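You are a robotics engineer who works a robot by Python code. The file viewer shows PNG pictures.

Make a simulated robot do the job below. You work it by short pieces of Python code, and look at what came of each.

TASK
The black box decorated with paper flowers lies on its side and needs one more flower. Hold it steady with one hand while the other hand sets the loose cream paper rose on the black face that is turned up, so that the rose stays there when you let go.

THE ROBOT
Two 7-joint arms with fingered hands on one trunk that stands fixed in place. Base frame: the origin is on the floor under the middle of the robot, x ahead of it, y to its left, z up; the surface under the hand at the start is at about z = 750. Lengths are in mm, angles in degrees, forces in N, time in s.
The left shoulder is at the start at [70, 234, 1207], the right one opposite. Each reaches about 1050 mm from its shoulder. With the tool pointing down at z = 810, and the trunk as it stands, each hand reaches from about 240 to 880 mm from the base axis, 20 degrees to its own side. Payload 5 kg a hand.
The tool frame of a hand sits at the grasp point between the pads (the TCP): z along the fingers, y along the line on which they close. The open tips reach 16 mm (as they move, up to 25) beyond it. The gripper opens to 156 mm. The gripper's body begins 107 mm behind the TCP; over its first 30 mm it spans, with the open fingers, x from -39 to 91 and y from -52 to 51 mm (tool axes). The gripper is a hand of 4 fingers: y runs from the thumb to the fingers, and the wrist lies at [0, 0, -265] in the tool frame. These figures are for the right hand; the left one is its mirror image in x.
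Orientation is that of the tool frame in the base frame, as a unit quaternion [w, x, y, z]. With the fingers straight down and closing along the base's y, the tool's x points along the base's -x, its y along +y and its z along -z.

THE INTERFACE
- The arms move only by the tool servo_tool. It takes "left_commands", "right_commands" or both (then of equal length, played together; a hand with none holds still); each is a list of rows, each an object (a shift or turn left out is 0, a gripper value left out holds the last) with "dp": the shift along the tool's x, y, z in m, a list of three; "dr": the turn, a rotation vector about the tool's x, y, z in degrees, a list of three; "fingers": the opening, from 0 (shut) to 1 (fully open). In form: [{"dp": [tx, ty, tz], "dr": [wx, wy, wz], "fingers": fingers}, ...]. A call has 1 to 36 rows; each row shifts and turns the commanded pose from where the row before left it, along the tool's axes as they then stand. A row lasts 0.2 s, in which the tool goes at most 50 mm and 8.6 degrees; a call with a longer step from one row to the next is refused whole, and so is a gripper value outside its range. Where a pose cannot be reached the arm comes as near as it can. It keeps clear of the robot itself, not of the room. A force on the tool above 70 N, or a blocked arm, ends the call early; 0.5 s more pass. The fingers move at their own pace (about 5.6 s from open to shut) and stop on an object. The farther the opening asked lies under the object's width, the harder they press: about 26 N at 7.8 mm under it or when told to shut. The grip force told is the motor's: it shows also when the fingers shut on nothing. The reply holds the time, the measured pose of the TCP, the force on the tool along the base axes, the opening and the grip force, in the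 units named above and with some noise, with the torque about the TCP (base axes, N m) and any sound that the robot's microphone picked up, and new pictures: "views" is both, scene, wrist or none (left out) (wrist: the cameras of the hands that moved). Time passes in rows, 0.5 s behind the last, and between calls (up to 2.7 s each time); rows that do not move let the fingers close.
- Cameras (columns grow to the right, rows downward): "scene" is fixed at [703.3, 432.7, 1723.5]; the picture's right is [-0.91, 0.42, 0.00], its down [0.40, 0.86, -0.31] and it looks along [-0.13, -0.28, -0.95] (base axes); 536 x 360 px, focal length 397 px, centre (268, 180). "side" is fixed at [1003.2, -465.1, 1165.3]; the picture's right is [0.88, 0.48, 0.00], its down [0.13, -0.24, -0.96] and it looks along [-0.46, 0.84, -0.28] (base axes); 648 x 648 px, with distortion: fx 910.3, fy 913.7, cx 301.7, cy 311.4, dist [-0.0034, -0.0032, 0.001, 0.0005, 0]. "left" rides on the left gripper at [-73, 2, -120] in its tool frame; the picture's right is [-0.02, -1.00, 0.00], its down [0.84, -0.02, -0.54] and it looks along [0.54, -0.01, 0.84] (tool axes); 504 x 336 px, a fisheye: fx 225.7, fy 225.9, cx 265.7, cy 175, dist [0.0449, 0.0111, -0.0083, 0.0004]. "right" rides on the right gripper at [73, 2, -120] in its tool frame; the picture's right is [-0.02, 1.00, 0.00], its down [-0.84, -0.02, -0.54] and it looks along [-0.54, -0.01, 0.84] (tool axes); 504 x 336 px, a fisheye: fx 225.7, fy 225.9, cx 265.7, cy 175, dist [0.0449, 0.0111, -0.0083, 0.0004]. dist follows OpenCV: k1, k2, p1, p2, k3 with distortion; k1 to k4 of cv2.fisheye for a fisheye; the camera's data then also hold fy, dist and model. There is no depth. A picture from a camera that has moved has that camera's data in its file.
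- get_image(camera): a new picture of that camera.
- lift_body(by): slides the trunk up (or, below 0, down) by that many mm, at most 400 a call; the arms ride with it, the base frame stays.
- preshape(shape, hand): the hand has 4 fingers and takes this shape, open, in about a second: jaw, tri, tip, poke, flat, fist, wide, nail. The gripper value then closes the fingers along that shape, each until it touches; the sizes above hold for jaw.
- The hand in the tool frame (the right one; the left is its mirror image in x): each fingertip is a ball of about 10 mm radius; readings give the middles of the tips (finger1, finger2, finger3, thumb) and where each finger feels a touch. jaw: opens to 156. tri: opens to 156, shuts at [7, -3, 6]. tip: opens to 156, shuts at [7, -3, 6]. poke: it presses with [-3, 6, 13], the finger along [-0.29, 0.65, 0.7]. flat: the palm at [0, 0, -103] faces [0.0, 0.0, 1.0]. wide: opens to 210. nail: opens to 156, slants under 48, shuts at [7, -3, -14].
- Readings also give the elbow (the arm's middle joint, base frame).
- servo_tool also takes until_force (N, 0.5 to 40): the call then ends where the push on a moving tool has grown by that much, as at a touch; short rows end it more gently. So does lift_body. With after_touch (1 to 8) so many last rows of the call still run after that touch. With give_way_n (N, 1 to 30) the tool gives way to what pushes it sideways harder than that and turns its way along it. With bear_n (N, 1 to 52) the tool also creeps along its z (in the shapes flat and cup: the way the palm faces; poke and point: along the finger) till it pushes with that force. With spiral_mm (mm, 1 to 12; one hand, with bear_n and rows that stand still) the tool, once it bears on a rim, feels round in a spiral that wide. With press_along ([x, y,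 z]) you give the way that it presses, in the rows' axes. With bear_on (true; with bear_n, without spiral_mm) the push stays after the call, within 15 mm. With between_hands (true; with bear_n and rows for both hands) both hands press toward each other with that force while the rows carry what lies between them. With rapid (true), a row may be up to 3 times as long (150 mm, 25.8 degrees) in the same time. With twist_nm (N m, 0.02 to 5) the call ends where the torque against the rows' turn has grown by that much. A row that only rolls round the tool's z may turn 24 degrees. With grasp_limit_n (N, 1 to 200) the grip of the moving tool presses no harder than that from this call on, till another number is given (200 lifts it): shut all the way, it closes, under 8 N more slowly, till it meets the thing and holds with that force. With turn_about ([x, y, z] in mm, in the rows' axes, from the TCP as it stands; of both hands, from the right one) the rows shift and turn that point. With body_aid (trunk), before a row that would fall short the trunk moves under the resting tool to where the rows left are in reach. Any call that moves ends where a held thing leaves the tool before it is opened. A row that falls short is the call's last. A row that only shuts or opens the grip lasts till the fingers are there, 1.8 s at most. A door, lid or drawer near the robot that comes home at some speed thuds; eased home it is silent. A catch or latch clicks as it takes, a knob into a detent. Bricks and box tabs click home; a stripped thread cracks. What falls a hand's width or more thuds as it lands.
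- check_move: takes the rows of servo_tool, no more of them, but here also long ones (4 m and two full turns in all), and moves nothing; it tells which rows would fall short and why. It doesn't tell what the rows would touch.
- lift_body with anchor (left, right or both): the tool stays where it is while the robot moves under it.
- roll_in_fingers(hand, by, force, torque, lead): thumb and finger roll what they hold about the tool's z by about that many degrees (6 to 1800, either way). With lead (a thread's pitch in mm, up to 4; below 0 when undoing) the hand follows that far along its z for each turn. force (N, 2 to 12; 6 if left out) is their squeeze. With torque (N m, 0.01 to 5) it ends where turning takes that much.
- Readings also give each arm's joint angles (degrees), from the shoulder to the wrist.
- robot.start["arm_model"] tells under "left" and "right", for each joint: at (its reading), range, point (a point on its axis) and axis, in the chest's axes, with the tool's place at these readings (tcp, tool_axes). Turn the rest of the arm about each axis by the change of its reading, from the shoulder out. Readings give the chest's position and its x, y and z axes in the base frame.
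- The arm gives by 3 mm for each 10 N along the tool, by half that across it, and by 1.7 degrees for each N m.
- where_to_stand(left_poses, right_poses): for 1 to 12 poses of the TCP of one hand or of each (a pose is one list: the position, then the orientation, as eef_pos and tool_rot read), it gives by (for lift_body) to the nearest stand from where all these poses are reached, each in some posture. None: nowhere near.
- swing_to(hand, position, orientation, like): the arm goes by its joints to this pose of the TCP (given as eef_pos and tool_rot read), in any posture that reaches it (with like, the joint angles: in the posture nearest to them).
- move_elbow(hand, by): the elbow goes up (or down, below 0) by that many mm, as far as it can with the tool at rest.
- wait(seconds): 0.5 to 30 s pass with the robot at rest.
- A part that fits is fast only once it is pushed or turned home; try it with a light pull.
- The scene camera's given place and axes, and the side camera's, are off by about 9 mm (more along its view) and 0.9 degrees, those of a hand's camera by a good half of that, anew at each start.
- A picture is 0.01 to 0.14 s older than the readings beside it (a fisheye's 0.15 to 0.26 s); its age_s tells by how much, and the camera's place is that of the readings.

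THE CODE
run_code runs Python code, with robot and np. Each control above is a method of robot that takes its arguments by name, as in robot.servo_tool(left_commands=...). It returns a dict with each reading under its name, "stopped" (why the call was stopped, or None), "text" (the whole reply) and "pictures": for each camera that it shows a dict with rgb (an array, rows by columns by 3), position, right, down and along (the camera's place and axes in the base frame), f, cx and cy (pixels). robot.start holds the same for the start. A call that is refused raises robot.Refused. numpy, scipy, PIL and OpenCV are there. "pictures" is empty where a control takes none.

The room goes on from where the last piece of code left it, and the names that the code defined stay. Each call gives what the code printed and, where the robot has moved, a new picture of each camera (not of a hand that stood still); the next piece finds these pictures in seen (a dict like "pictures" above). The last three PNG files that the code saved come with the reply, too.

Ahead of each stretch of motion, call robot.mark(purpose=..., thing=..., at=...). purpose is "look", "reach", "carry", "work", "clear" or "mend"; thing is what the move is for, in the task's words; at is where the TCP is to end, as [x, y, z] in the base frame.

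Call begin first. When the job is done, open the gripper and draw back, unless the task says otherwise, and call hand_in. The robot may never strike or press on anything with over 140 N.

Request:
begin()

```text
The code runs in /workdir/runs/start0.
t: 0.0
left_eef_pos: [455.0, 480.0, 1101.0]
left_tool_rot: [-0.001, 0.001, 1.0, -0.001]
left_wrist_force: [-1.0, 0.6, -0.2]
left_ft_torque: [0.01, 0.01, 0.01]
left_gripper_width: 156.1
left_gripper_force: 0.0
left_shape: jaw
left_fingertips: [[-22.6, 87.6, 5.4], [21.8, 87.7, 5.7], [22.1, -87.8, 6.3], [-21.9, -87.8, 6.2]]
left_joint angles: [-22.3, 83.7, 47.0, 104.4, -89.7, 115.2, -79.2]
left_elbow: [85.3, 586.4, 1185.7]
right_eef_pos: [677.2, -88.6, 1096.8]
right_tool_rot: [-0.001, 0.0, 1.0, 0.0]
right_wrist_force: [-0.2, 0.8, 0.0]
right_ft_torque: [-0.01, -0.03, 0.02]
right_gripper_width: 155.9
right_gripper_force: 0.1
right_shape: jaw
right_fingertips: [[22.5, 86.0, 5.2], [-21.0, 86.9, 5.4], [-22.1, -86.8, 6.2], [21.8, -86.7, 6.3]]
right_joint angles: [83.4, 27.3, -61.6, 89.9, 83.4, -115.2, -30.4]
right_elbow: [396.1, -368.4, 1187.7]
trunk travel left (down, up): [-593.0, 347.0]
chest position: [0.5, -0.1, 1208.3]
chest axes: [[1.0, -0.0002, -0.0001], [0.0002, 1.0, -0.0002], [0.0001, 0.0002, 1.0]]
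at 0 s; pictures: scene, right, left, side
```

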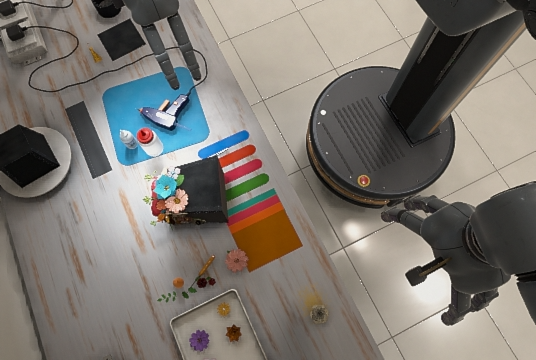

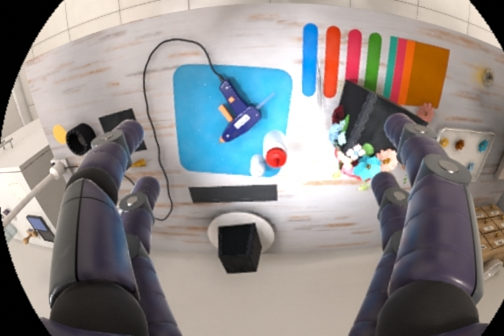

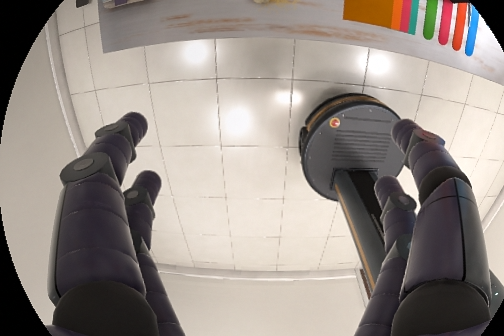

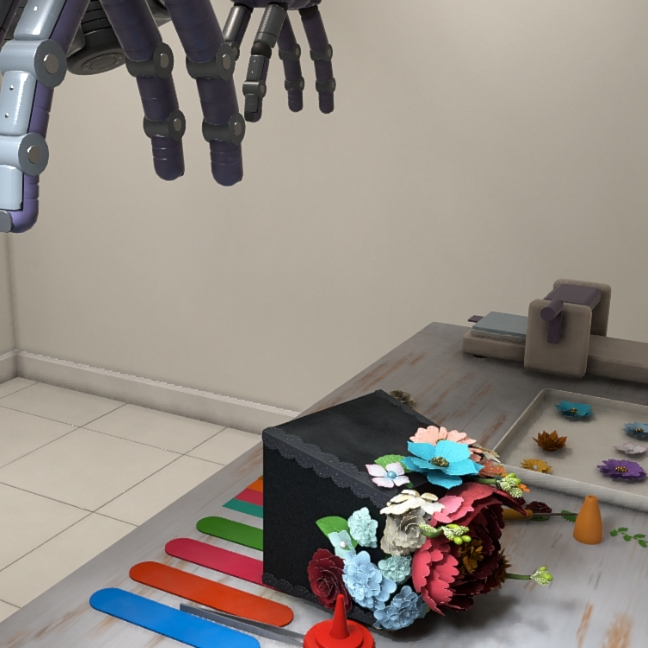

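```python
from PIL import Image
import cv2
print(robot.start.keys())
P=robot.start['pictures']
for k,v in P.items():
    print(k,{a:(b if a!='rgb' else b.shape) for a,b in v.items()})
def crop(pic,box,s,name):
    im=Image.fromarray(np.asarray(pic['rgb']).astype(np.uint8)).crop(box)
    im=im.resize((int(im.width*s),int(im.height*s)),Image.LANCZOS); im.save(name)
crop(P['scene'],(120,120,360,360),5,'a.png')
crop(P['side'],(240,360,580,648),3.5,'b.png')
crop(P['right'],(300,20,504,220),5,'c.png')
print(robot.start['arm_model'])
```

```text
dict_keys(['stopped', 'text', 't', 'left_eef_pos', 'left_tool_rot', 'left_wrist_force', 'left_ft_torque', 'left_gripper_width', 'left_gripper_force', 'left_shape', 'left_fingertips', 'left_joint angles', 'left_elbow', 'right_eef_pos', 'right_tool_rot', 'right_wrist_force', 'right_ft_torque', 'right_gripper_width', 'right_gripper_force', 'right_shape', 'right_fingertips', 'right_joint angles', 'right_elbow', 'trunk travel left (down, up)', 'chest position', 'chest axes', 'pictures', 'arm_model'])
scene {'position': array([ 703.3,  432.7, 1723.5]), 'right': array([-0.9056,  0.4241,  0.    ]), 'down': array([ 0.4032,  0.861 , -0.3101]), 'along': array([-0.1315, -0.2808, -0.9507]), 'f': 396.6, 'cx': 268.0, 'cy': 180.0, 'age_s': 0.025, 'rgb': (360, 536, 3)}
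right {'position': array([ 603.4,  -87.5, 1215.6]), 'right': array([0.0251, 0.9997, 0.0015]), 'down': array([ 0.8381, -0.0219,  0.5452]), 'along': array([ 0.545 , -0.0124, -0.8384]), 'f': 225.7, 'cx': 265.7, 'cy': 175.0, 'fy': 225.9, 'dist': array([ 0.0449,  0.0111, -0.0083,  0.0004]), 'model': 'fisheye', 'age_s': 0.178, 'rgb': (336, 504, 3)}
left {'position': array([ 528.2,  481.4, 1220.5]), 'right': array([ 2.330e-02, -9.997e-01, -8.000e-04]), 'down': array([-0.8377, -0.02  ,  0.5457]), 'along': array([-0.5455, -0.012 , -0.8379]), 'f': 225.7, 'cx': 265.7, 'cy': 175.0, 'fy': 225.9, 'dist': array([ 0.0449,  0.0111, -0.0083,  0.0004]), 'model': 'fisheye', 'age_s': 0.218, 'rgb': (336, 504, 3)}
side {'position': array([1003.2, -465.1, 1165.3]), 'right': array([0.878 , 0.4787, 0.    ]), 'down': array([ 0.1328, -0.2436, -0.9607]), 'along': array([-0.4599,  0.8435, -0.2774]), 'f': 910.3, 'cx': 301.7, 'cy': 311.4, 'fy': 913.7, 'dist': array([-0.0034, -0.0032,  0.001 ,  0.0005,  0.    ]), 'model': 'radial', 'age_s': 0.032, 'rgb': (648, 648, 3)}
{'left': {'at': [-22.33, 83.71, 46.99, 104.42, -89.69, 115.16, -79.21], 'range': [[-66.0, 170.0], [-23.0, 147.0], [-147.0, 147.0], [2.0, 144.0], [-164.0, 164.0], [-115.0, 115.0], [-172.0, 172.0]], 'point': [[69.8, 156.8, 0.1], [69.8, 233.4, 0.1], [65.4, 338.2, -10.5], [85.0, 585.3, -21.9], [211.3, 594.6, 35.8], [454.0, 479.1, 158.1], [454.0, 479.1, 103.1]], 'axis': [[0.0, -1.0, -0.0002], [0.9251, 0.0001, -0.3798], [0.0416, -0.994, 0.1012], [0.4189, -0.0746, -0.905], [-0.8889, 0.17, -0.4254], [0.1878, 0.9822, -0.0001], [-0.0003, 0.0001, 1.0]], 'slides': [False, False, False, False, False, False, False], 'tcp': [454.0, 479.1, -106.5], 'tool_axes': [[-1.0, 0.0007, -0.0003], [0.0007, 1.0, -0.0001], [0.0003, -0.0001, -1.0]]}, 'right': {'at': [83.39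, 27.28, -61.64, 89.85, 83.43, -115.17, -30.38], 'range': [[-66.0, 170.0], [-23.0, 147.0], [-147.0, 147.0], [2.0, 144.0], [-164.0, 164.0], [-115.0, 115.0], [-172.0, 172.0]], 'point': [[69.8, -157.2, 0.1], [69.8, -233.8, 0.1], [162.9, -282.1, -10.7], [395.0, -369.1, -21.9], [485.8, -278.7, 32.3], [675.8, -88.6, 154.5], [675.8, -88.6, 99.5]], 'axis': [[0.0, -1.0, -0.0002], [-0.1149, 0.0002, -0.9934], [0.8829, -0.4582, -0.1022], [-0.1151, -0.4224, 0.8991], [0.4575, 0.7809, 0.4254], [0.8628, -0.5056, 0.0002], [0.0003, 0.0, -1.0]], 'slides': [False, False, False, False, False, False, False], 'tcp': [675.9, -88.6, -110.1], 'tool_axes': [[-1.0, -0.0002, -0.0003], [-0.0002, 1.0, 0.0], [0.0003, 0.0, -1.0]]}}
at 0 s; pictures: a.png, b.png, c.png
```

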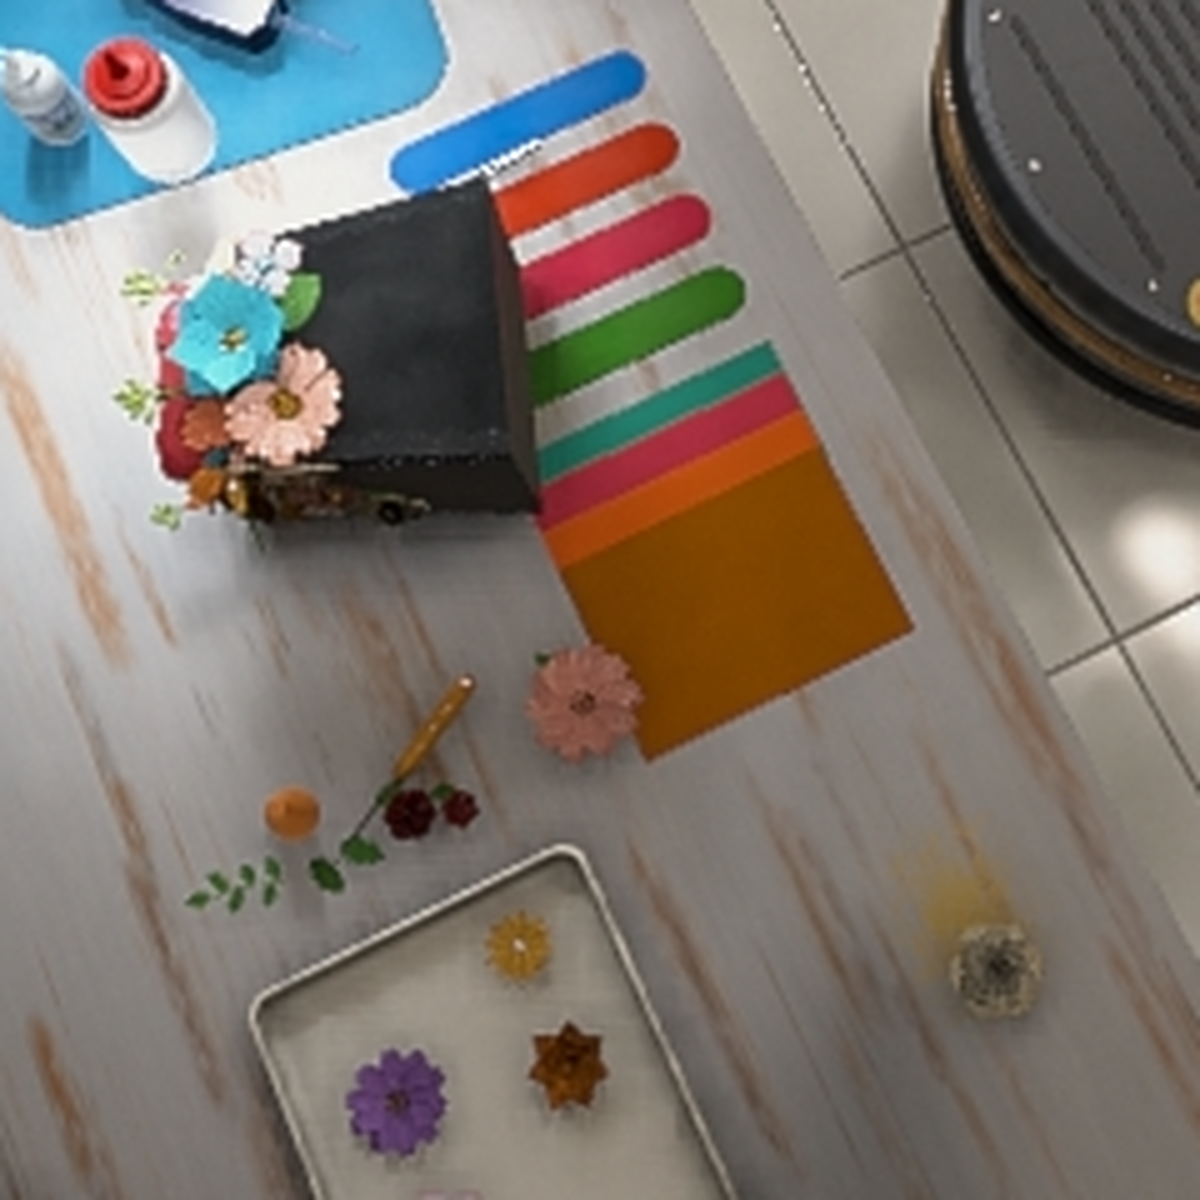

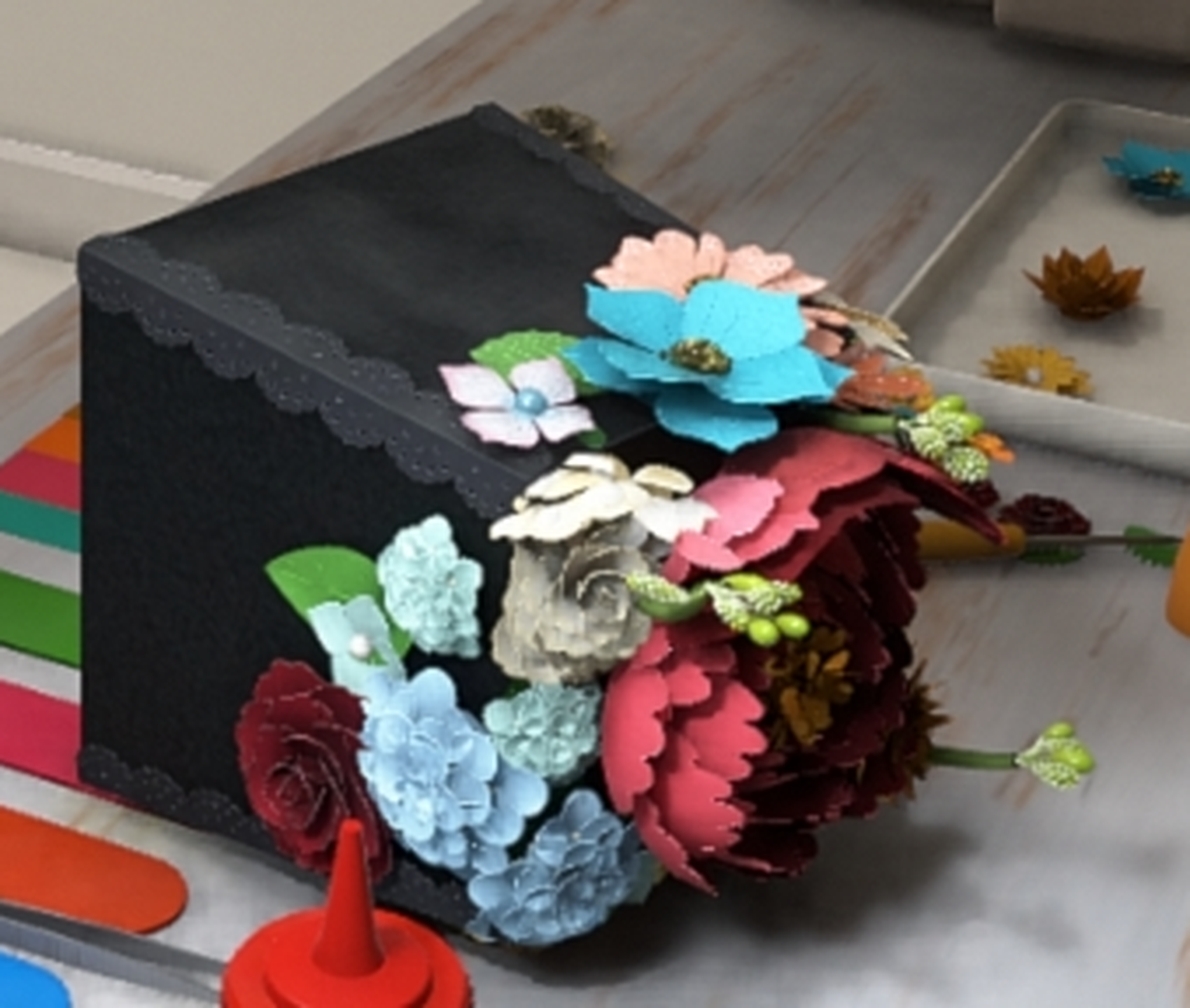

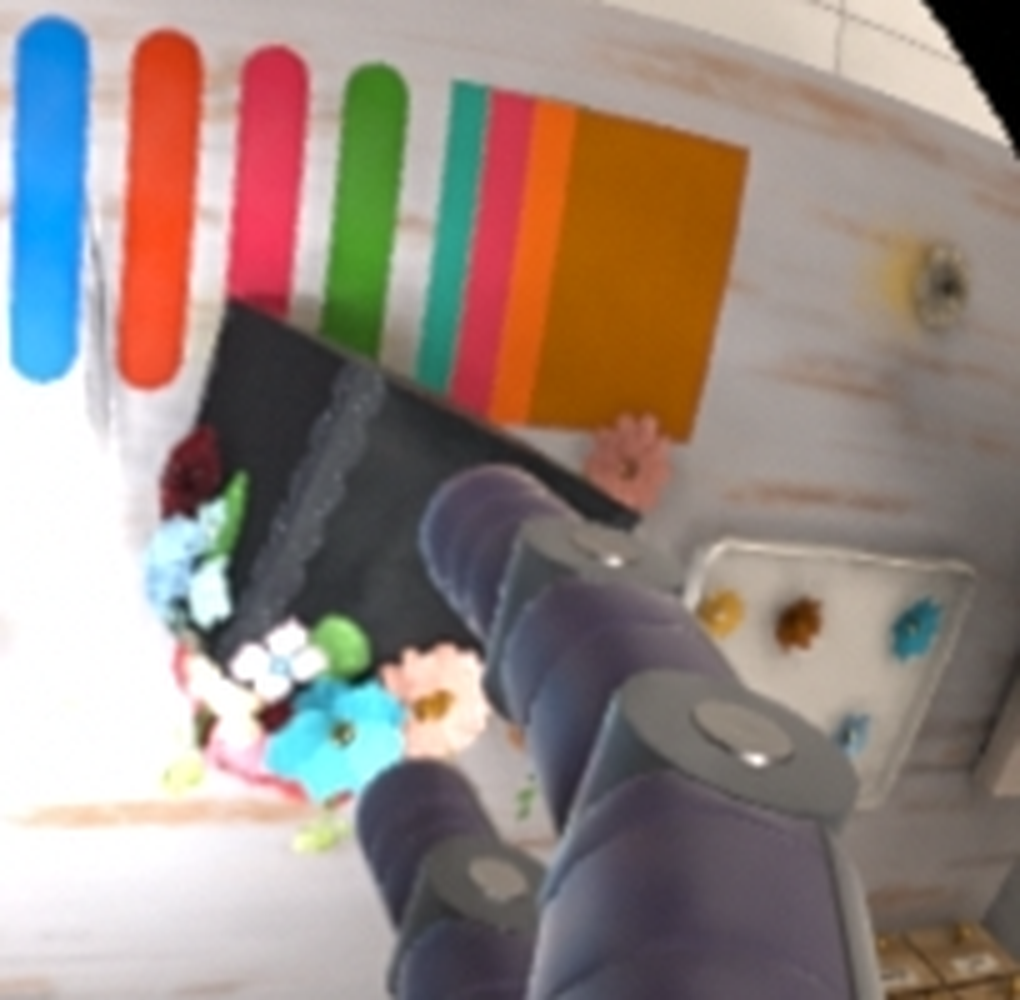

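```python
from scipy.spatial.transform import Rotation as R
def ray(p,u,v):
    K=np.array([[p['f'],0,p['cx']],[0,p.get('fy',p['f']),p['cy']],[0,0,1.]])
    pt=np.array([[[u,v]]],float)
    m=p.get('model')
    if m=='fisheye': x,y=cv2.fisheye.undistortPoints(pt,K,np.array(p['dist']))[0,0]
    elif m=='radial': x,y=cv2.undistortPoints(pt,K,np.array(p['dist']))[0,0]
    else: x,y=(u-p['cx'])/p['f'],(v-p['cy'])/p['f']
    d=x*p['right']+y*p['down']+p['along']
    return np.array(p['position'],float),d/np.linalg.norm(d)
def proj(p,X):
    X=np.atleast_2d(np.array(X,float))-p['position']
    c=np.stack([X@p['right'],X@p['down'],X@p['along']],1)
    K=np.array([[p['f'],0,p['cx']],[0,p.get('fy',p['f']),p['cy']],[0,0,1.]])
    m=p.get('model')
    if m=='fisheye': return cv2.fisheye.projectPoints(c[None],np.zeros(3),np.zeros(3),K,np.array(p['dist']))[0][0]
    d=np.array(p['dist']) if m=='radial' else np.zeros(5)
    return cv2.projectPoints(c,np.zeros(3),np.zeros(3),K,d)[0][:,0]
def onz(p,u,v,z):
    o,d=ray(p,u,v); return o+d*(z-o[2])/d[2]
def tri(*obs):
    A=np.zeros((3,3));b=np.zeros(3);rs=[ray(*o) for o in obs]
    for o,d in rs:
        M=np.eye(3)-np.outer(d,d);A+=M;b+=M@o
    X=np.linalg.solve(A,b)
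    return X.round(1),[round(float(np.linalg.norm(np.cross(X-o,d))),1) for o,d in rs]
np.set_printoptions(suppress=True,precision=1)
S,D,Rr,L=P['scene'],P['side'],P['right'],P['left']
sa=lambda x,y:(S,120+x/5-.5,120+y/5-.5)
sb=lambda x,y:(D,240+x/3.5-.5,360+y/3.5-.5)
sc=lambda x,y:(Rr,300+x/5-.5,20+y/5-.5)
print('top right rear',tri(sa(487,177),sb(80,247),sc(365,357)))
print('top left rear',tri(sa(513,453),sb(490,101),sc(640,520)))
print('bottom right rear',tri(sb(80,785),sc(230,297)))
print('bottom left rear',onz(*sa(541,513),750))
print('blue centre',tri(sa(232,341),sb(700,355),sc(342,735)))
print('white centre',tri(sa(268,262),sb(530,402),sc(280,662)))
print('peach centre',tri(sa(286,404),sb(706,287),sc(432,706)))
print('rose',tri(sa(997,968),sb(567,132),sc(942,287)))
print('brown fl',tri(sa(568,1066),sb(1085,280),sc(798,624)))
print('yellow fl',tri(sa(519,946),sb(1036,375),sc(720,612)))
print('paper corner',tri(sa(914,629),sc(749,149)), tri(sa(650,762),sc(692,442)),tri(sa(769,339),sc(453,80)))
print(onz(*sa(914,629),750),onz(*sc(749,149),750),onz(L,343,19,750))
print('rose',onz(*sa(997,968),765))
crop(L,(230,0,504,80),4,'a.png')
crop(S,(295,290,345,340),16,'b.png')
crop(D,(370,375,430,420),16,'c.png')
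```

```text
top right rear (array([668.8,  80. , 884.9]), [2.3, 3.6, 3.9])
top left rear (array([712.5, 202.7, 885.5]), [6.3, 2.9, 6.1])
bottom right rear (array([672.5,  74.4, 759.1]), [1.0, 1.0])
bottom left rear [706.6 202.6 750. ]
blue centre (array([804.2, 100.4, 881.5]), [5.7, 3.3, 5.8])
white centre (array([777.4,  71.6, 877.3]), [5.7, 4.4, 5.2])
peach centre (array([793. , 136.8, 879.5]), [5.7, 3.0, 6.1])
rose (array([610.5, 491.1, 759.7]), [9.9, 7.7, 4.5])
brown fl (array([804.4, 443.2, 765. ]), [8.6, 3.5, 6.2])
yellow fl (array([804.3, 386.4, 757.5]), [7.9, 4.1, 5.1])
paper corner (array([569.1, 333.2, 753.1]), [4.7, 4.7]) (array([713.2, 335.2, 752.1]), [6.1, 6.1]) (array([568.5, 168.9, 751.3]), [3.6, 3.6])
[563.9 333.2 750. ] [573.6 335.1 750. ] [587.7 332.6 750. ]
rose [601.1 489.6 765. ]
at 0 s; pictures: a.png, b.png, c.png
```

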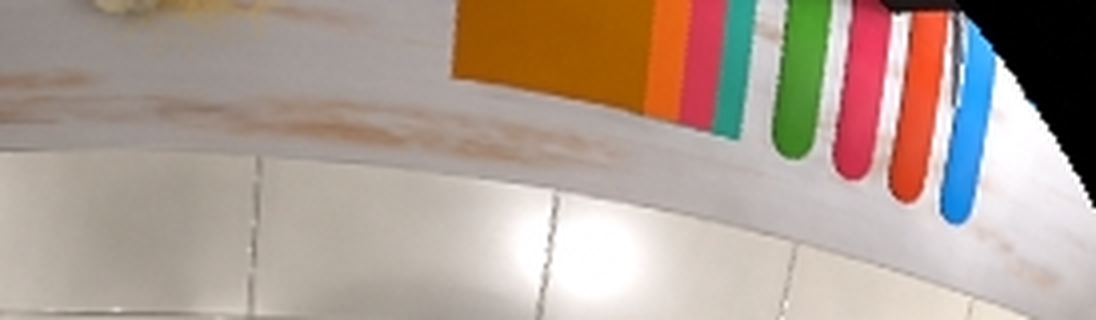

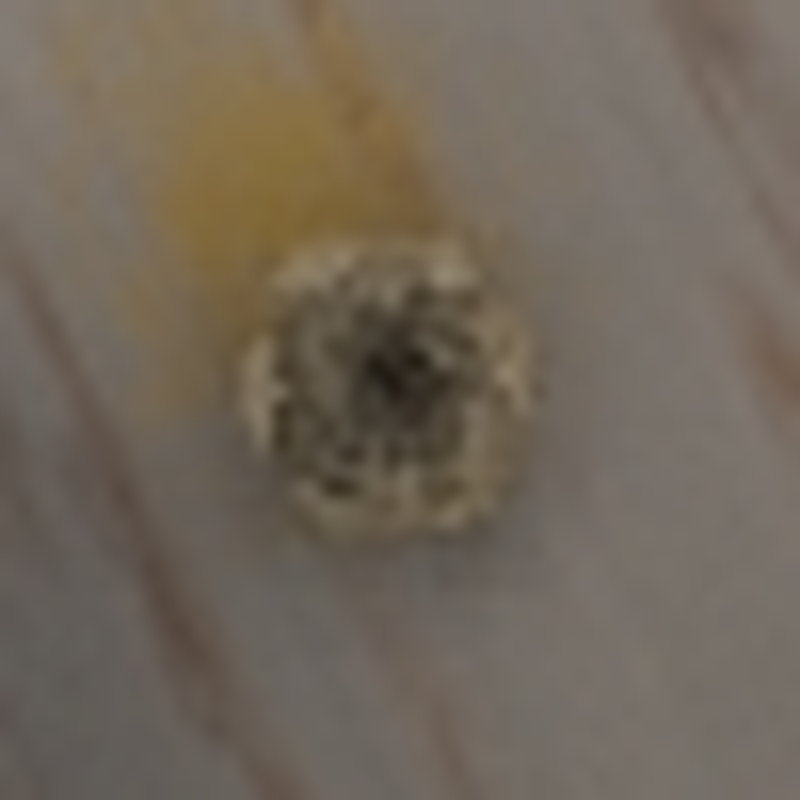

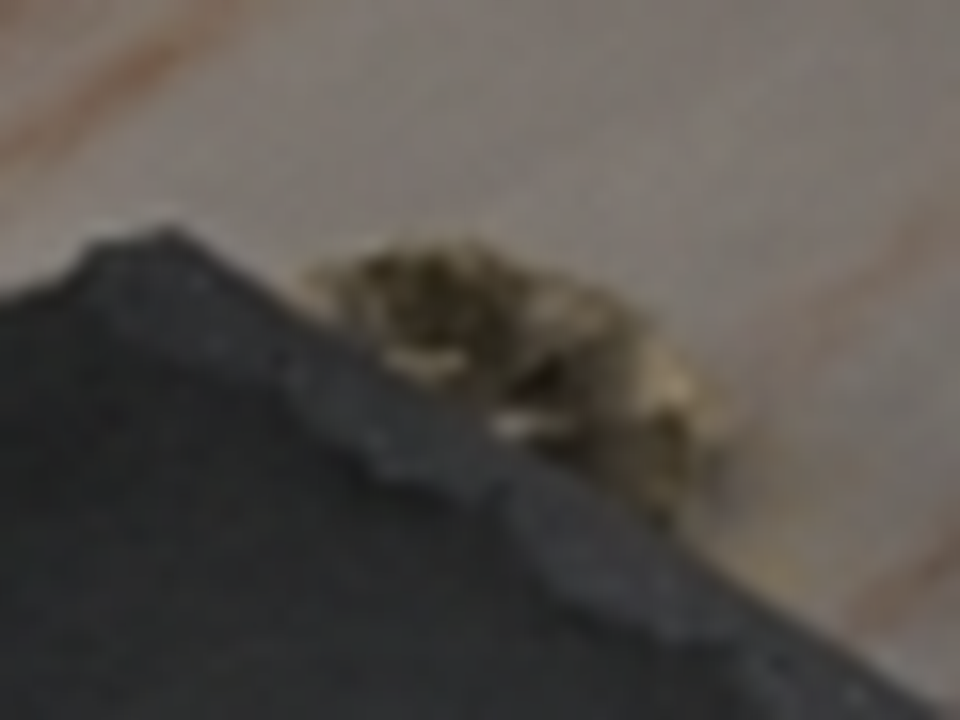

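```python
def Q(q): return R.from_quat([q[1],q[2],q[3],q[0]])
def tips(st,h): return np.array(st[h+'_eef_pos'])+Q(st[h+'_tool_rot']).apply(np.array(st[h+'_fingertips']))
from PIL import ImageDraw
def view(pic,box,s,pts=None,gamma=1.0,grid=None):
    a=np.asarray(pic['rgb']).astype(float)
    a=(255*(a/255)**gamma).astype(np.uint8)
    im=Image.fromarray(a).crop(box); im=im.resize((int(im.width*s),int(im.height*s)),Image.BICUBIC)
    d=ImageDraw.Draw(im)
    if pts is not None:
        for X in pts:
            r=X[3] if len(X)>3 else 0
            X=np.array(X[:3],float)
            u,v=proj(pic,X)[0]; x=(u+.5-box[0])*s;y=(v+.5-box[1])*s
            d.line([x-4,y,x+4,y],fill='red');d.line([x,y-4,x,y+4],fill='red')
            if r:
                n=X-pic['position'];n/=np.linalg.norm(n);e1=np.cross(n,[0.3,0.5,0.8]);e1/=np.linalg.norm(e1);e2=np.cross(n,e1)
                c=proj(pic,[X+r*(np.cos(t)*e1+np.sin(t)*e2) for t in np.linspace(0,2*np.pi,40)])
                d.line([((u+.5-box[0])*s,(v+.5-box[1])*s) for u,v in c],fill='lime')
    return im
def tile(ims,name,cols=2):
    w=max(i.width for i in ims);h=max(i.height for i in ims)
    o=Image.new('RGB',(w*cols,h*((len(ims)+cols-1)//cols)))
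    for k,i in enumerate(ims): o.paste(i,((k%cols)*w,(k//cols)*h))
    o.save(name)
st=robot.start
T=[list(t)+[10] for h in('left','right') for t in tips(st,h)]
view(D,(0,40,360,250),4,T,0.7).save('a.png')
tile([view(S,(150,45,220,105),8,T,.6),view(S,(370,180,440,240),8,T,.6),view(S,(430,280,500,340),8,T,.6)],'b.png')
tile([view(Rr,(90,100,190,220),5,T[4:],.7),view(Rr,(350,100,450,220),5,T[4:],.7),view(L,(90,100,190,220),5,T[:4],.7),view(L,(350,100,450,220),5,T[:4],.7)],'c.png')
```

```text
at 0 s; pictures: a.png, b.png, c.png
```

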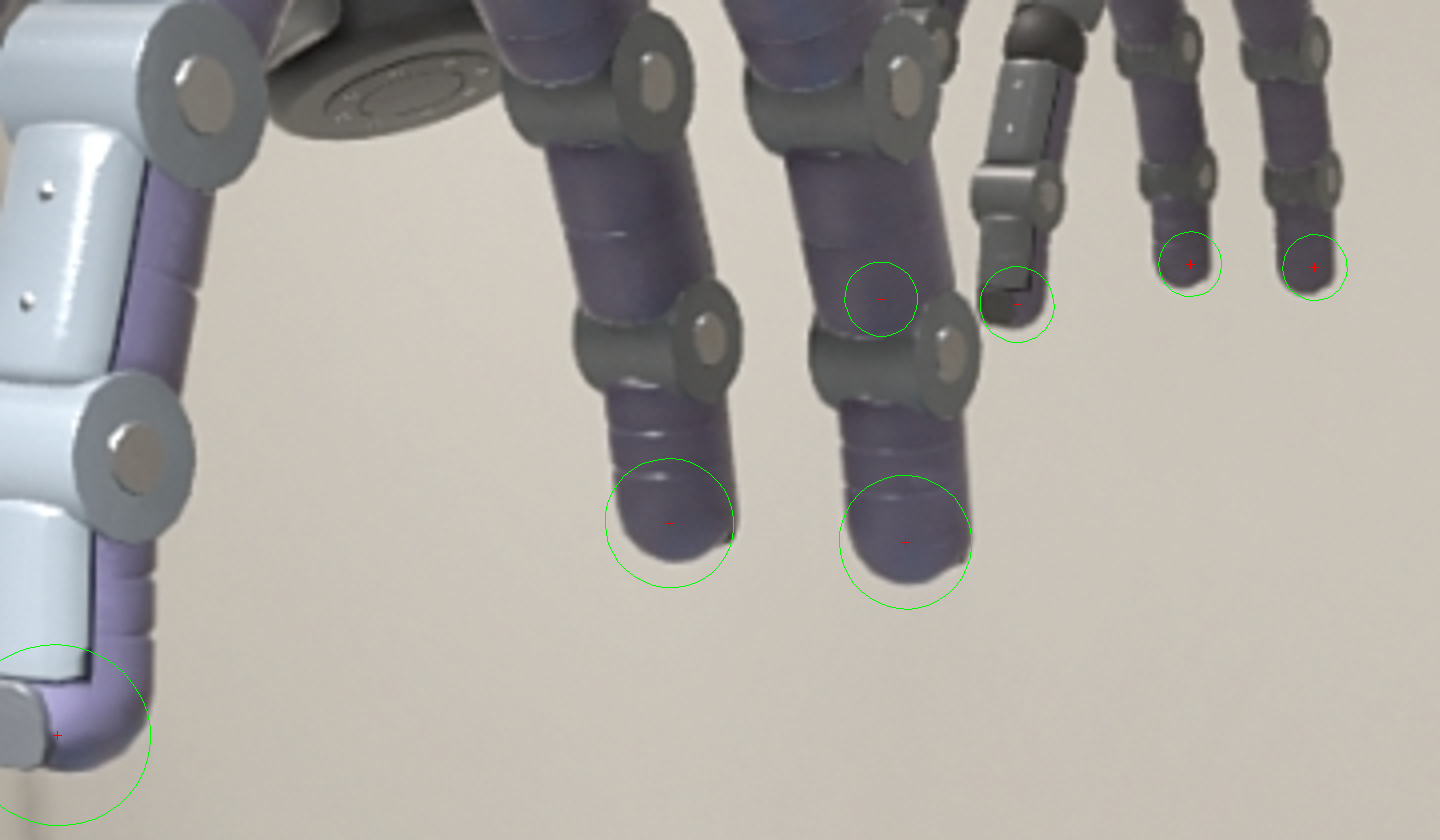

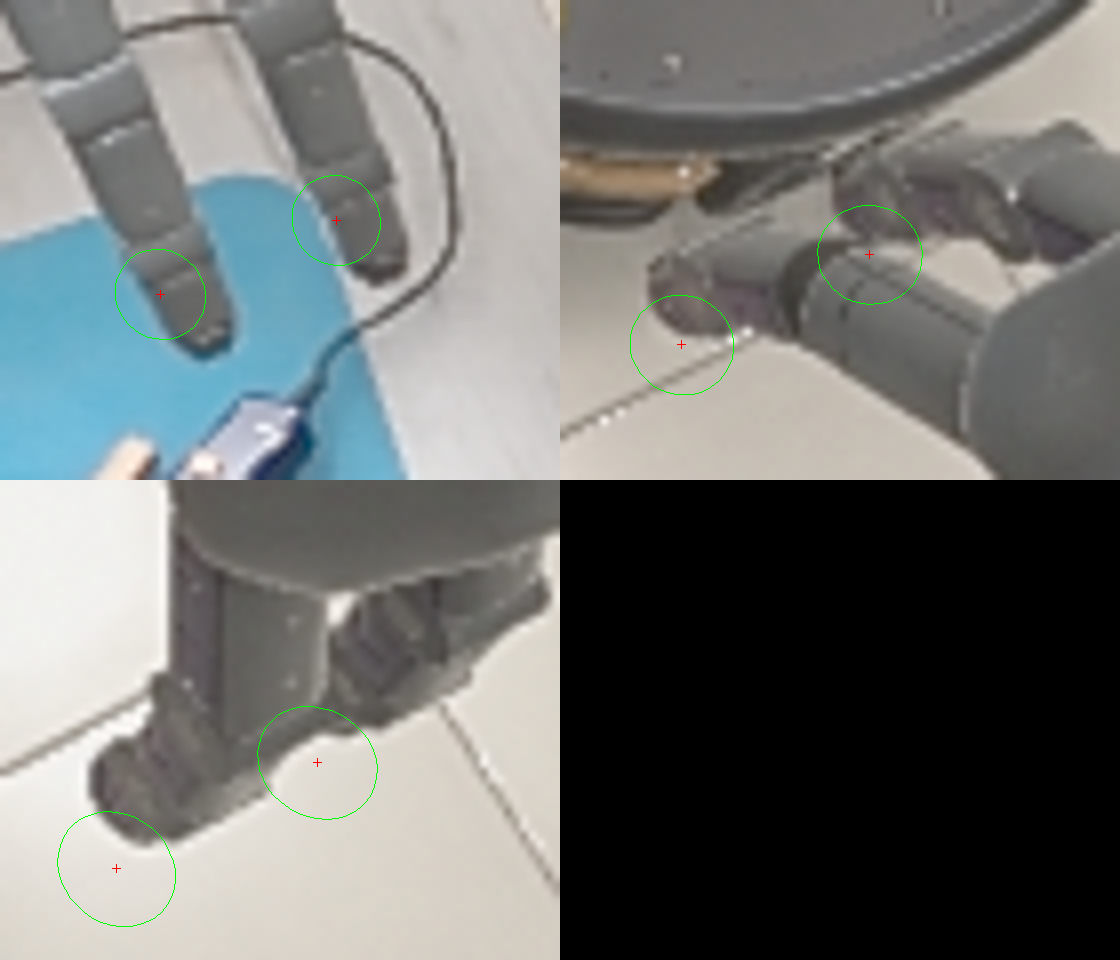

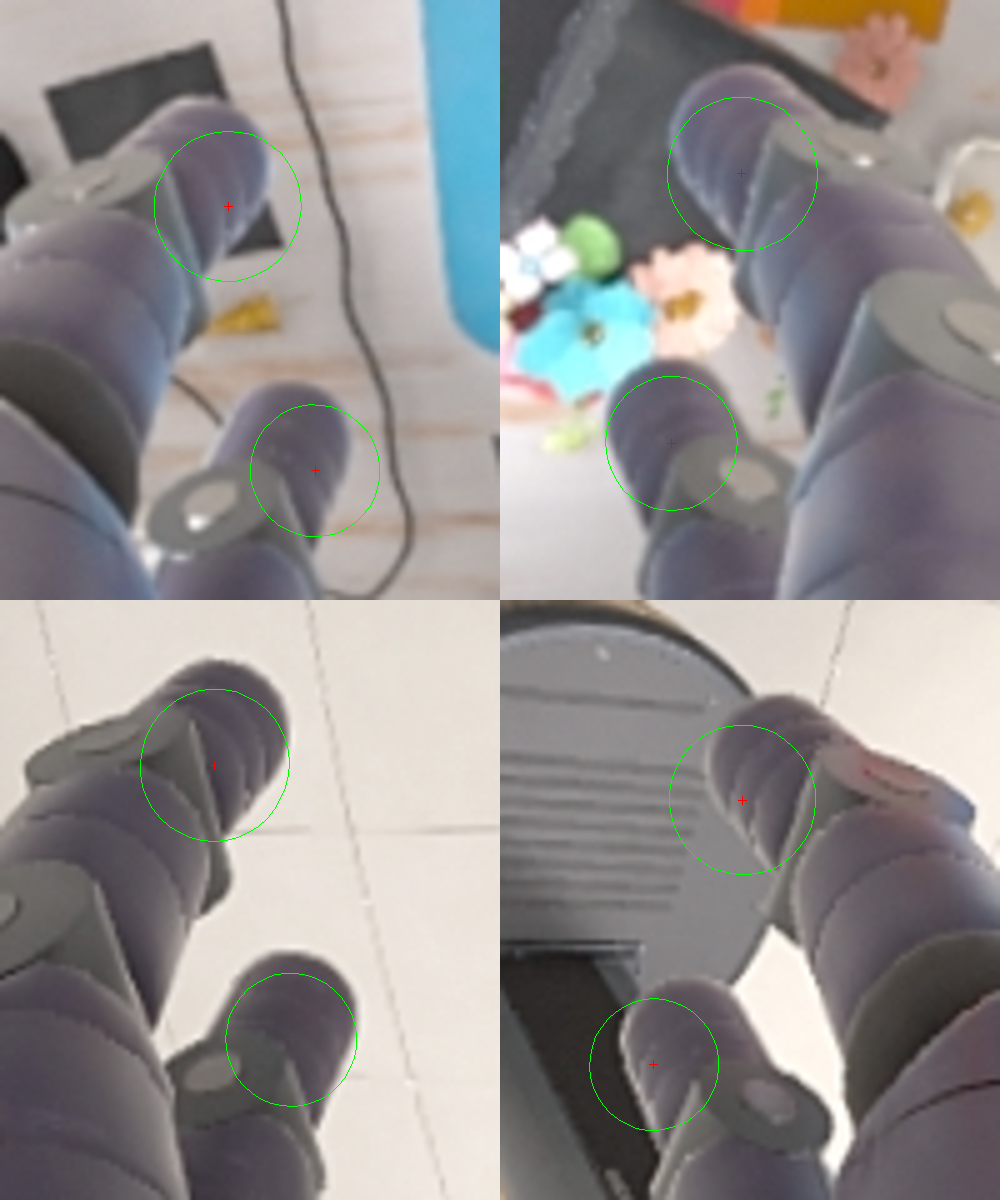

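```python
from scipy.optimize import least_squares
def cp(p,x0,y0,s): return lambda x,y:(p,x0+x/s-.5,y0+y/s-.5)
for k in P: P[k]['cam']=k
Tl=tips(st,'left');Tr=tips(st,'right');TT=np.vstack([Tl,Tr])
anch=[]
def addanch(f,obs,pred,w=1.0,TT=TT):
    p,u,v=f(*pred); i=np.argmin(np.linalg.norm(proj(p,TT)-[u,v],axis=1)); anch.append((f(*obs),TT[i],w))
f=cp(D,0,40,4)
for o,p_ in [((676,503),(669,523)),((910,522),(905,542)),((70,688),(57,735)),((1015,297),(1017,304)),((1182,260),(1190,264)),((1306,265),(1314,267))]: addanch(f,o,p_,.5)
f=cp(S,150,45,8); addanch(f,(195,318),(160,294));addanch(f,(371,246),(336,220))
f=cp(S,370,180,8); addanch(f,(132,294),(121,344));addanch(f,(318,195),(309,254))
f=cp(S,430,280,8); addanch(f,(141,310),(116,388))
f=cp(Rr,90,100,5); addanch(f,(205,163),(228,206),.6,Tr);addanch(f,(291,442),(315,470),.6,Tr)
f=cp(Rr,350,100,5); addanch(f,(238,132),(241,173),.6,Tr);addanch(f,(168,420),(171,443),.6,Tr)
f=cp(L,90,100,5); addanch(f,(222,128),(214,165),.6,Tl);addanch(f,(295,412),(290,439),.6,Tl)
f=cp(L,350,100,5); addanch(f,(273,162),(242,200),.6,Tl);addanch(f,(182,438),(153,464),.6,Tl)
sl=cp(L,230,0,4)
feats={'trr':[sa(487,177),sb(80,247),sc(365,357)],'tlr':[sa(513,453),sb(490,101),sc(640,520)],'brr':[sb(80,785),sc(230,297)],
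'blue':[sa(232,341),sb(700,355),sc(342,735)],'white':[sa(268,262),sb(530,402),sc(280,662)],'peach':[sa(286,404),sb(706,287),sc(432,706)],
'rose':[sa(997,968),sb(567,134),sc(942,287)],'brown':[sa(568,1066),sb(1085,280),sc(798,624)],'yel':[sa(519,946),sb(1036,375),sc(720,612)],
'p1':[sa(914,629),sc(749,149),sl(452,78)],'p2':[sa(650,762),sc(692,442)],'p3':[sa(769,339),sc(453,80),sl(740,140)],
'p4':[sa(744,284),sc(377,63),sl(792,160)],'p5':[sa(709,212),sc(276,45),sl(850,181),(D,165,546)],'p6':[sa(678,140),sc(167,29),sl(904,204),(D,130,571)],'p7':[sa(645,68),sc(52,15),sl(953,226),(D,90,599)]}
def corr(p,c):
    q=dict(p);M=np.stack([p['right'],p['down'],p['along']],1)
    M2=M@R.from_rotvec(np.radians(c[3:])).as_matrix()
    q['position']=p['position']+M@c[:3];q['right'],q['down'],q['along']=M2.T
    return q
cams=['scene','side','right','left']
def BA():
    global CAL,FX
    names=list(feats)
    x0=np.concatenate([np.zeros(24)]+[tri(*feats[n])[0] for n in names])
    def res(x):
        C=dict(zip(cams,x[:24].reshape(4,6)));r=[]
        for k in cams:
            s=np.array([7,7,10,.6,.6,.6])*(1 if k in('scene','side') else .55); r+=list(C[k]/s)
        for (p,u,v),X,w in anch: r+=list(w*(proj(corr(p,C[p['cam']]),X)[0]-[u,v]))
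        for n,X in zip(names,x[24:].reshape(-1,3)):
            for p,u,v in feats[n]: r+=list((proj(corr(p,C[p['cam']]),X)[0]-[u,v])/(1.5 if p['cam']=='side' else .7))
            if n[0]=='p' and n[1].isdigit(): r.append((X[2]-751)/3)
        return np.array(r)
    s=least_squares(res,x0,loss='soft_l1',x_scale='jac')
    CAL=dict(zip(cams,s.x[:24].reshape(4,6)));FX=dict(zip(names,s.x[24:].reshape(-1,3)))
    print('rms',np.sqrt(np.mean(s.fun**2)),abs(s.fun).max())
    for k in CAL: print(k,np.array2string(CAL[k],precision=2))
    for k in FX: print(k,FX[k])
BA()
def C(p,cam=None):
    if cam: p['cam']=cam
    return corr(p,CAL[p['cam']])
tile([view(S,(140,145,240,235),10,None,.5)],'a.png',1)
view(D,(250,380,480,640),4.5,None,.5).save('b.png')
view(Rr,(325,70,435,190),9,None,.6).save('c.png')
```

```text
rms 0.5828645229707363 2.9775888350379773
scene [ -1.81   3.96 -18.08   0.02  -0.43   1.28]
side [-3.03  4.55 -3.3   0.1   0.41 -0.59]
right [ 1.37  4.68  2.28 -0.    0.2  -0.06]
left [-1.58  3.31  3.71 -0.41 -0.36  0.08]
trr [675.   78.3 885.2]
tlr [719.6 201.4 886.3]
brr [677.   77.7 754.3]
blue [811.   97.4 883.8]
white [784.2  69.  879. ]
peach [799.8 133.7 881.9]
rose [618.3 494.4 758.2]
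brown [814.4 444.4 766.7]
yel [814.2 386.6 759.4]
p1 [578.  337.3 751.2]
p2 [723.4 336.8 752.5]
p3 [576.6 170.8 751.5]
p4 [574.2 135.5 751.5]
p5 [572.3  90.7 751. ]
p6 [569.9  45.6 750.6]
p7 [567.5  -0.4 750.2]
at 0 s; pictures: a.png, b.png, c.png
```

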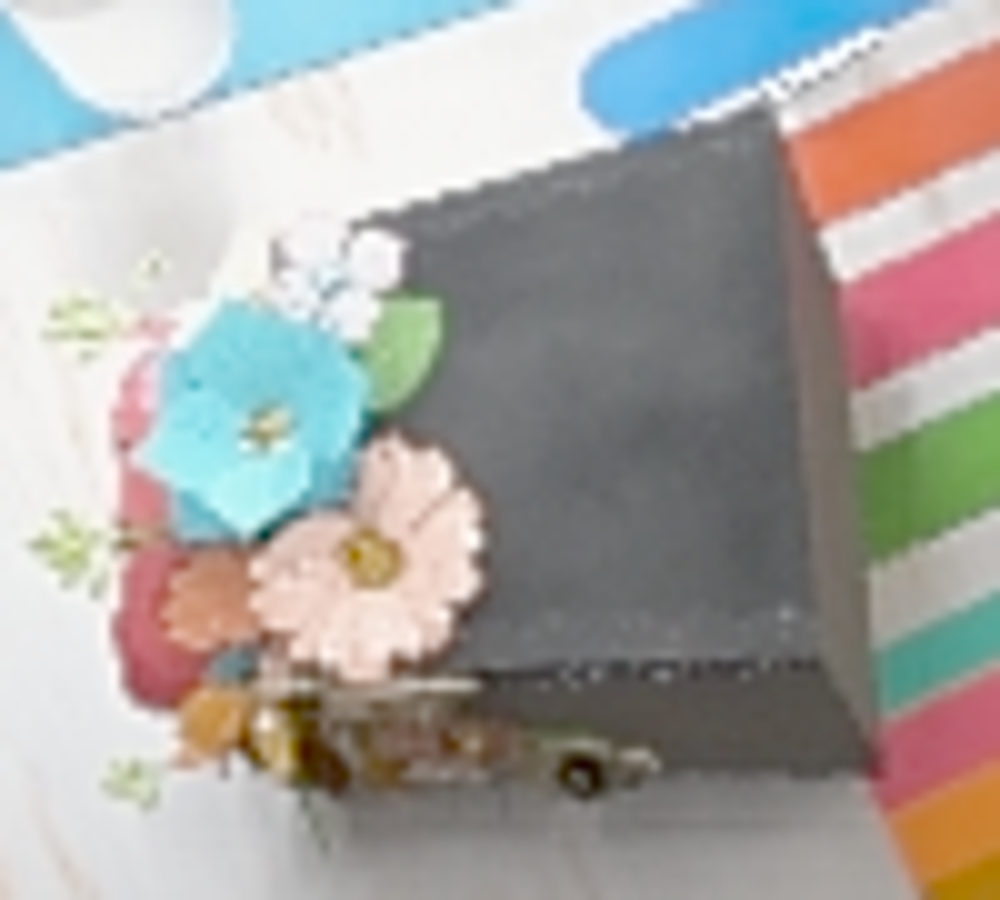

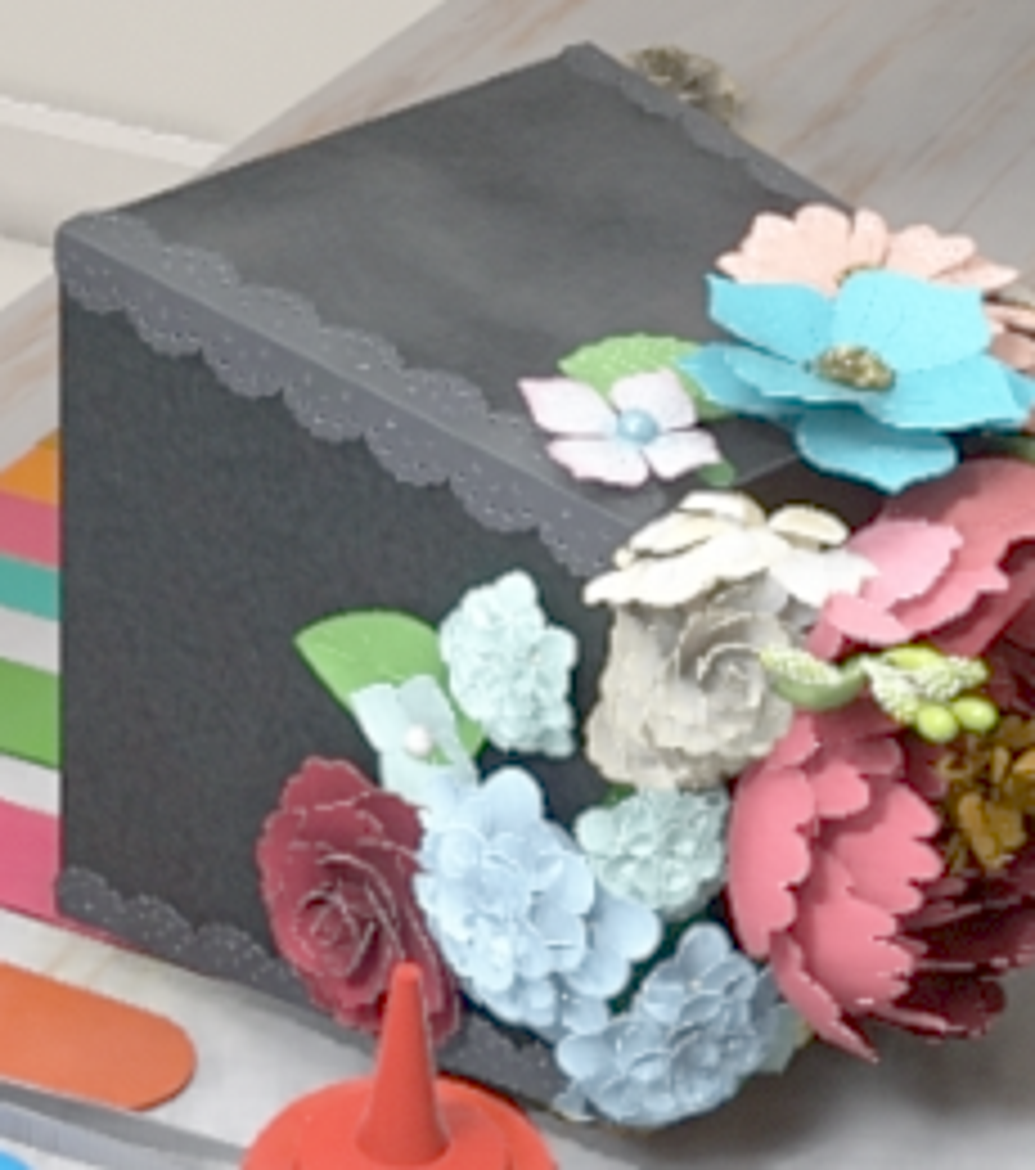

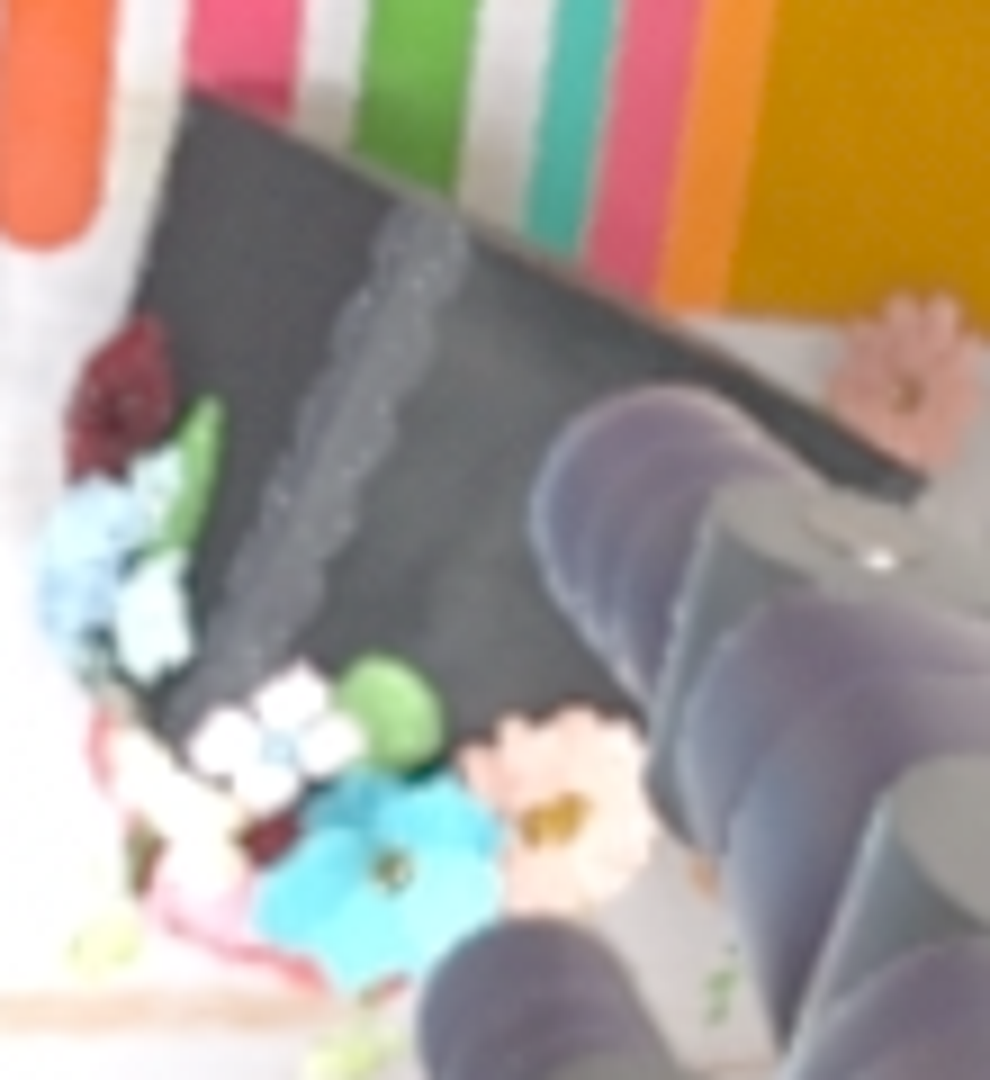

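```python
Sc,Dc,Rc,Lc=C(S),C(D),C(Rr),C(L)
fa=cp(Sc,140,145,10);fb=cp(Dc,250,380,4.5);fc=cp(Rc,325,70,9)
def unit(v): return np.array(v,float)/np.linalg.norm(v)
def linedir(*segs):
    N=[unit(np.cross(ray(*a)[1],ray(*b)[1])) for a,b in segs]
    d=np.linalg.svd(np.array(N))[2][-1]; return d*np.sign(d[0])
e1=linedir((fa(772,100),fa(355,216)),(fb(62,235),fb(630,535)),(fc(425,205),fc(190,715)))
e2=linedir((fa(825,660),fa(470,675)),(fb(590,42),fb(850,207)))
np.set_printoptions(suppress=True,precision=3)
print(e1,e2,np.degrees(np.arcsin([e1[2],e2[2]])),np.degrees(np.arctan2([e1[1],e2[1]],[e1[0],e2[0]])))
w=unit(FX['tlr']-FX['trr']);w[2]=0;w=unit(w); a=np.array([w[1],-w[0],0]); O=(FX['tlr']+FX['trr'])/2
print(O,a,np.degrees(np.arctan2(a[1],a[0])),np.linalg.norm(FX['tlr']-FX['trr']))
np.set_printoptions(suppress=True,precision=1)
def bx(X): X=np.array(X);return np.array([(X-O)@a,(X-O)@w,X[2]])
def onpl(obs,P0,n):
    o,d=ray(*obs);return o+d*((P0-o)@n)/(d@n)
ntop=unit(np.cross(unit(e1+e2),w));print(ntop*100)
for n_,xy in dict(peach=(487,540),peach2=(440,450),leaf=(442,320),white=(408,255)).items(): print(n_,bx(onpl(fa(*xy),O+[0,0,6],ntop)))
nr=unit(np.cross(e1,[0,0,1]));nl=unit(np.cross(e2,[0,0,1]))
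for n_,xy in dict(leaf=(297,637),red=(262,850),lb=(440,630),front=(630,535),low=(550,1105)).items(): print(n_,bx(onpl(fb(*xy),FX['trr'],nr)))
for n_,xy in dict(lf=(660,760),l2=(580,775),blr=(882,780)).items(): print(n_,bx(onpl(fa(*xy),FX['tlr'],nl)),bx(onpl(fa(*xy),FX['tlr']+w*8,nl)))
print('bottle tip',tri((Sc,143,131.5),(Dc,340,594)), 'rose',onz(Sc,318.9,314,762))
print('blr',bx(onz(*fa(882,780),753)))
```

```text
[ 0.967 -0.222 -0.123] [ 0.895 -0.43  -0.122] [-7.049 -7.018] [-12.92 -25.65]
[697.281 139.853 885.759] [ 0.94  -0.341  0.   ] -19.917889841471506 130.87126513346246
[11.6 -4.2 99.2]
peach [ 72.8  30.3 882.7]
peach2 [ 82.6   7.6 881.5]
leaf [ 80.8 -23.4 881.7]
white [ 88.1 -40.5 880.8]
leaf [ 55.  -58.7 829.4]
red [ 48.2 -59.5 787.3]
lb [ 84.3 -55.1 841.7]
front [119.6 -50.7 870.8]
low [108.9 -52.1 767. ]
lf [ 52.9  60.1 777.4] [ 47.5  68.7 813.7]
l2 [ 75.7  57.8 761. ] [ 69.4  66.5 797.9]
blr [  1.1  65.3 750.6] [ -2.4  73.7 788. ]
bottle tip (array([811.2, -64.7, 869.3]), [0.7, 0.7]) rose [619.2 495.8 762. ]
blr [  0.9  65.8 753. ]
at 0 s; pictures: none, as the robot has not moved
```

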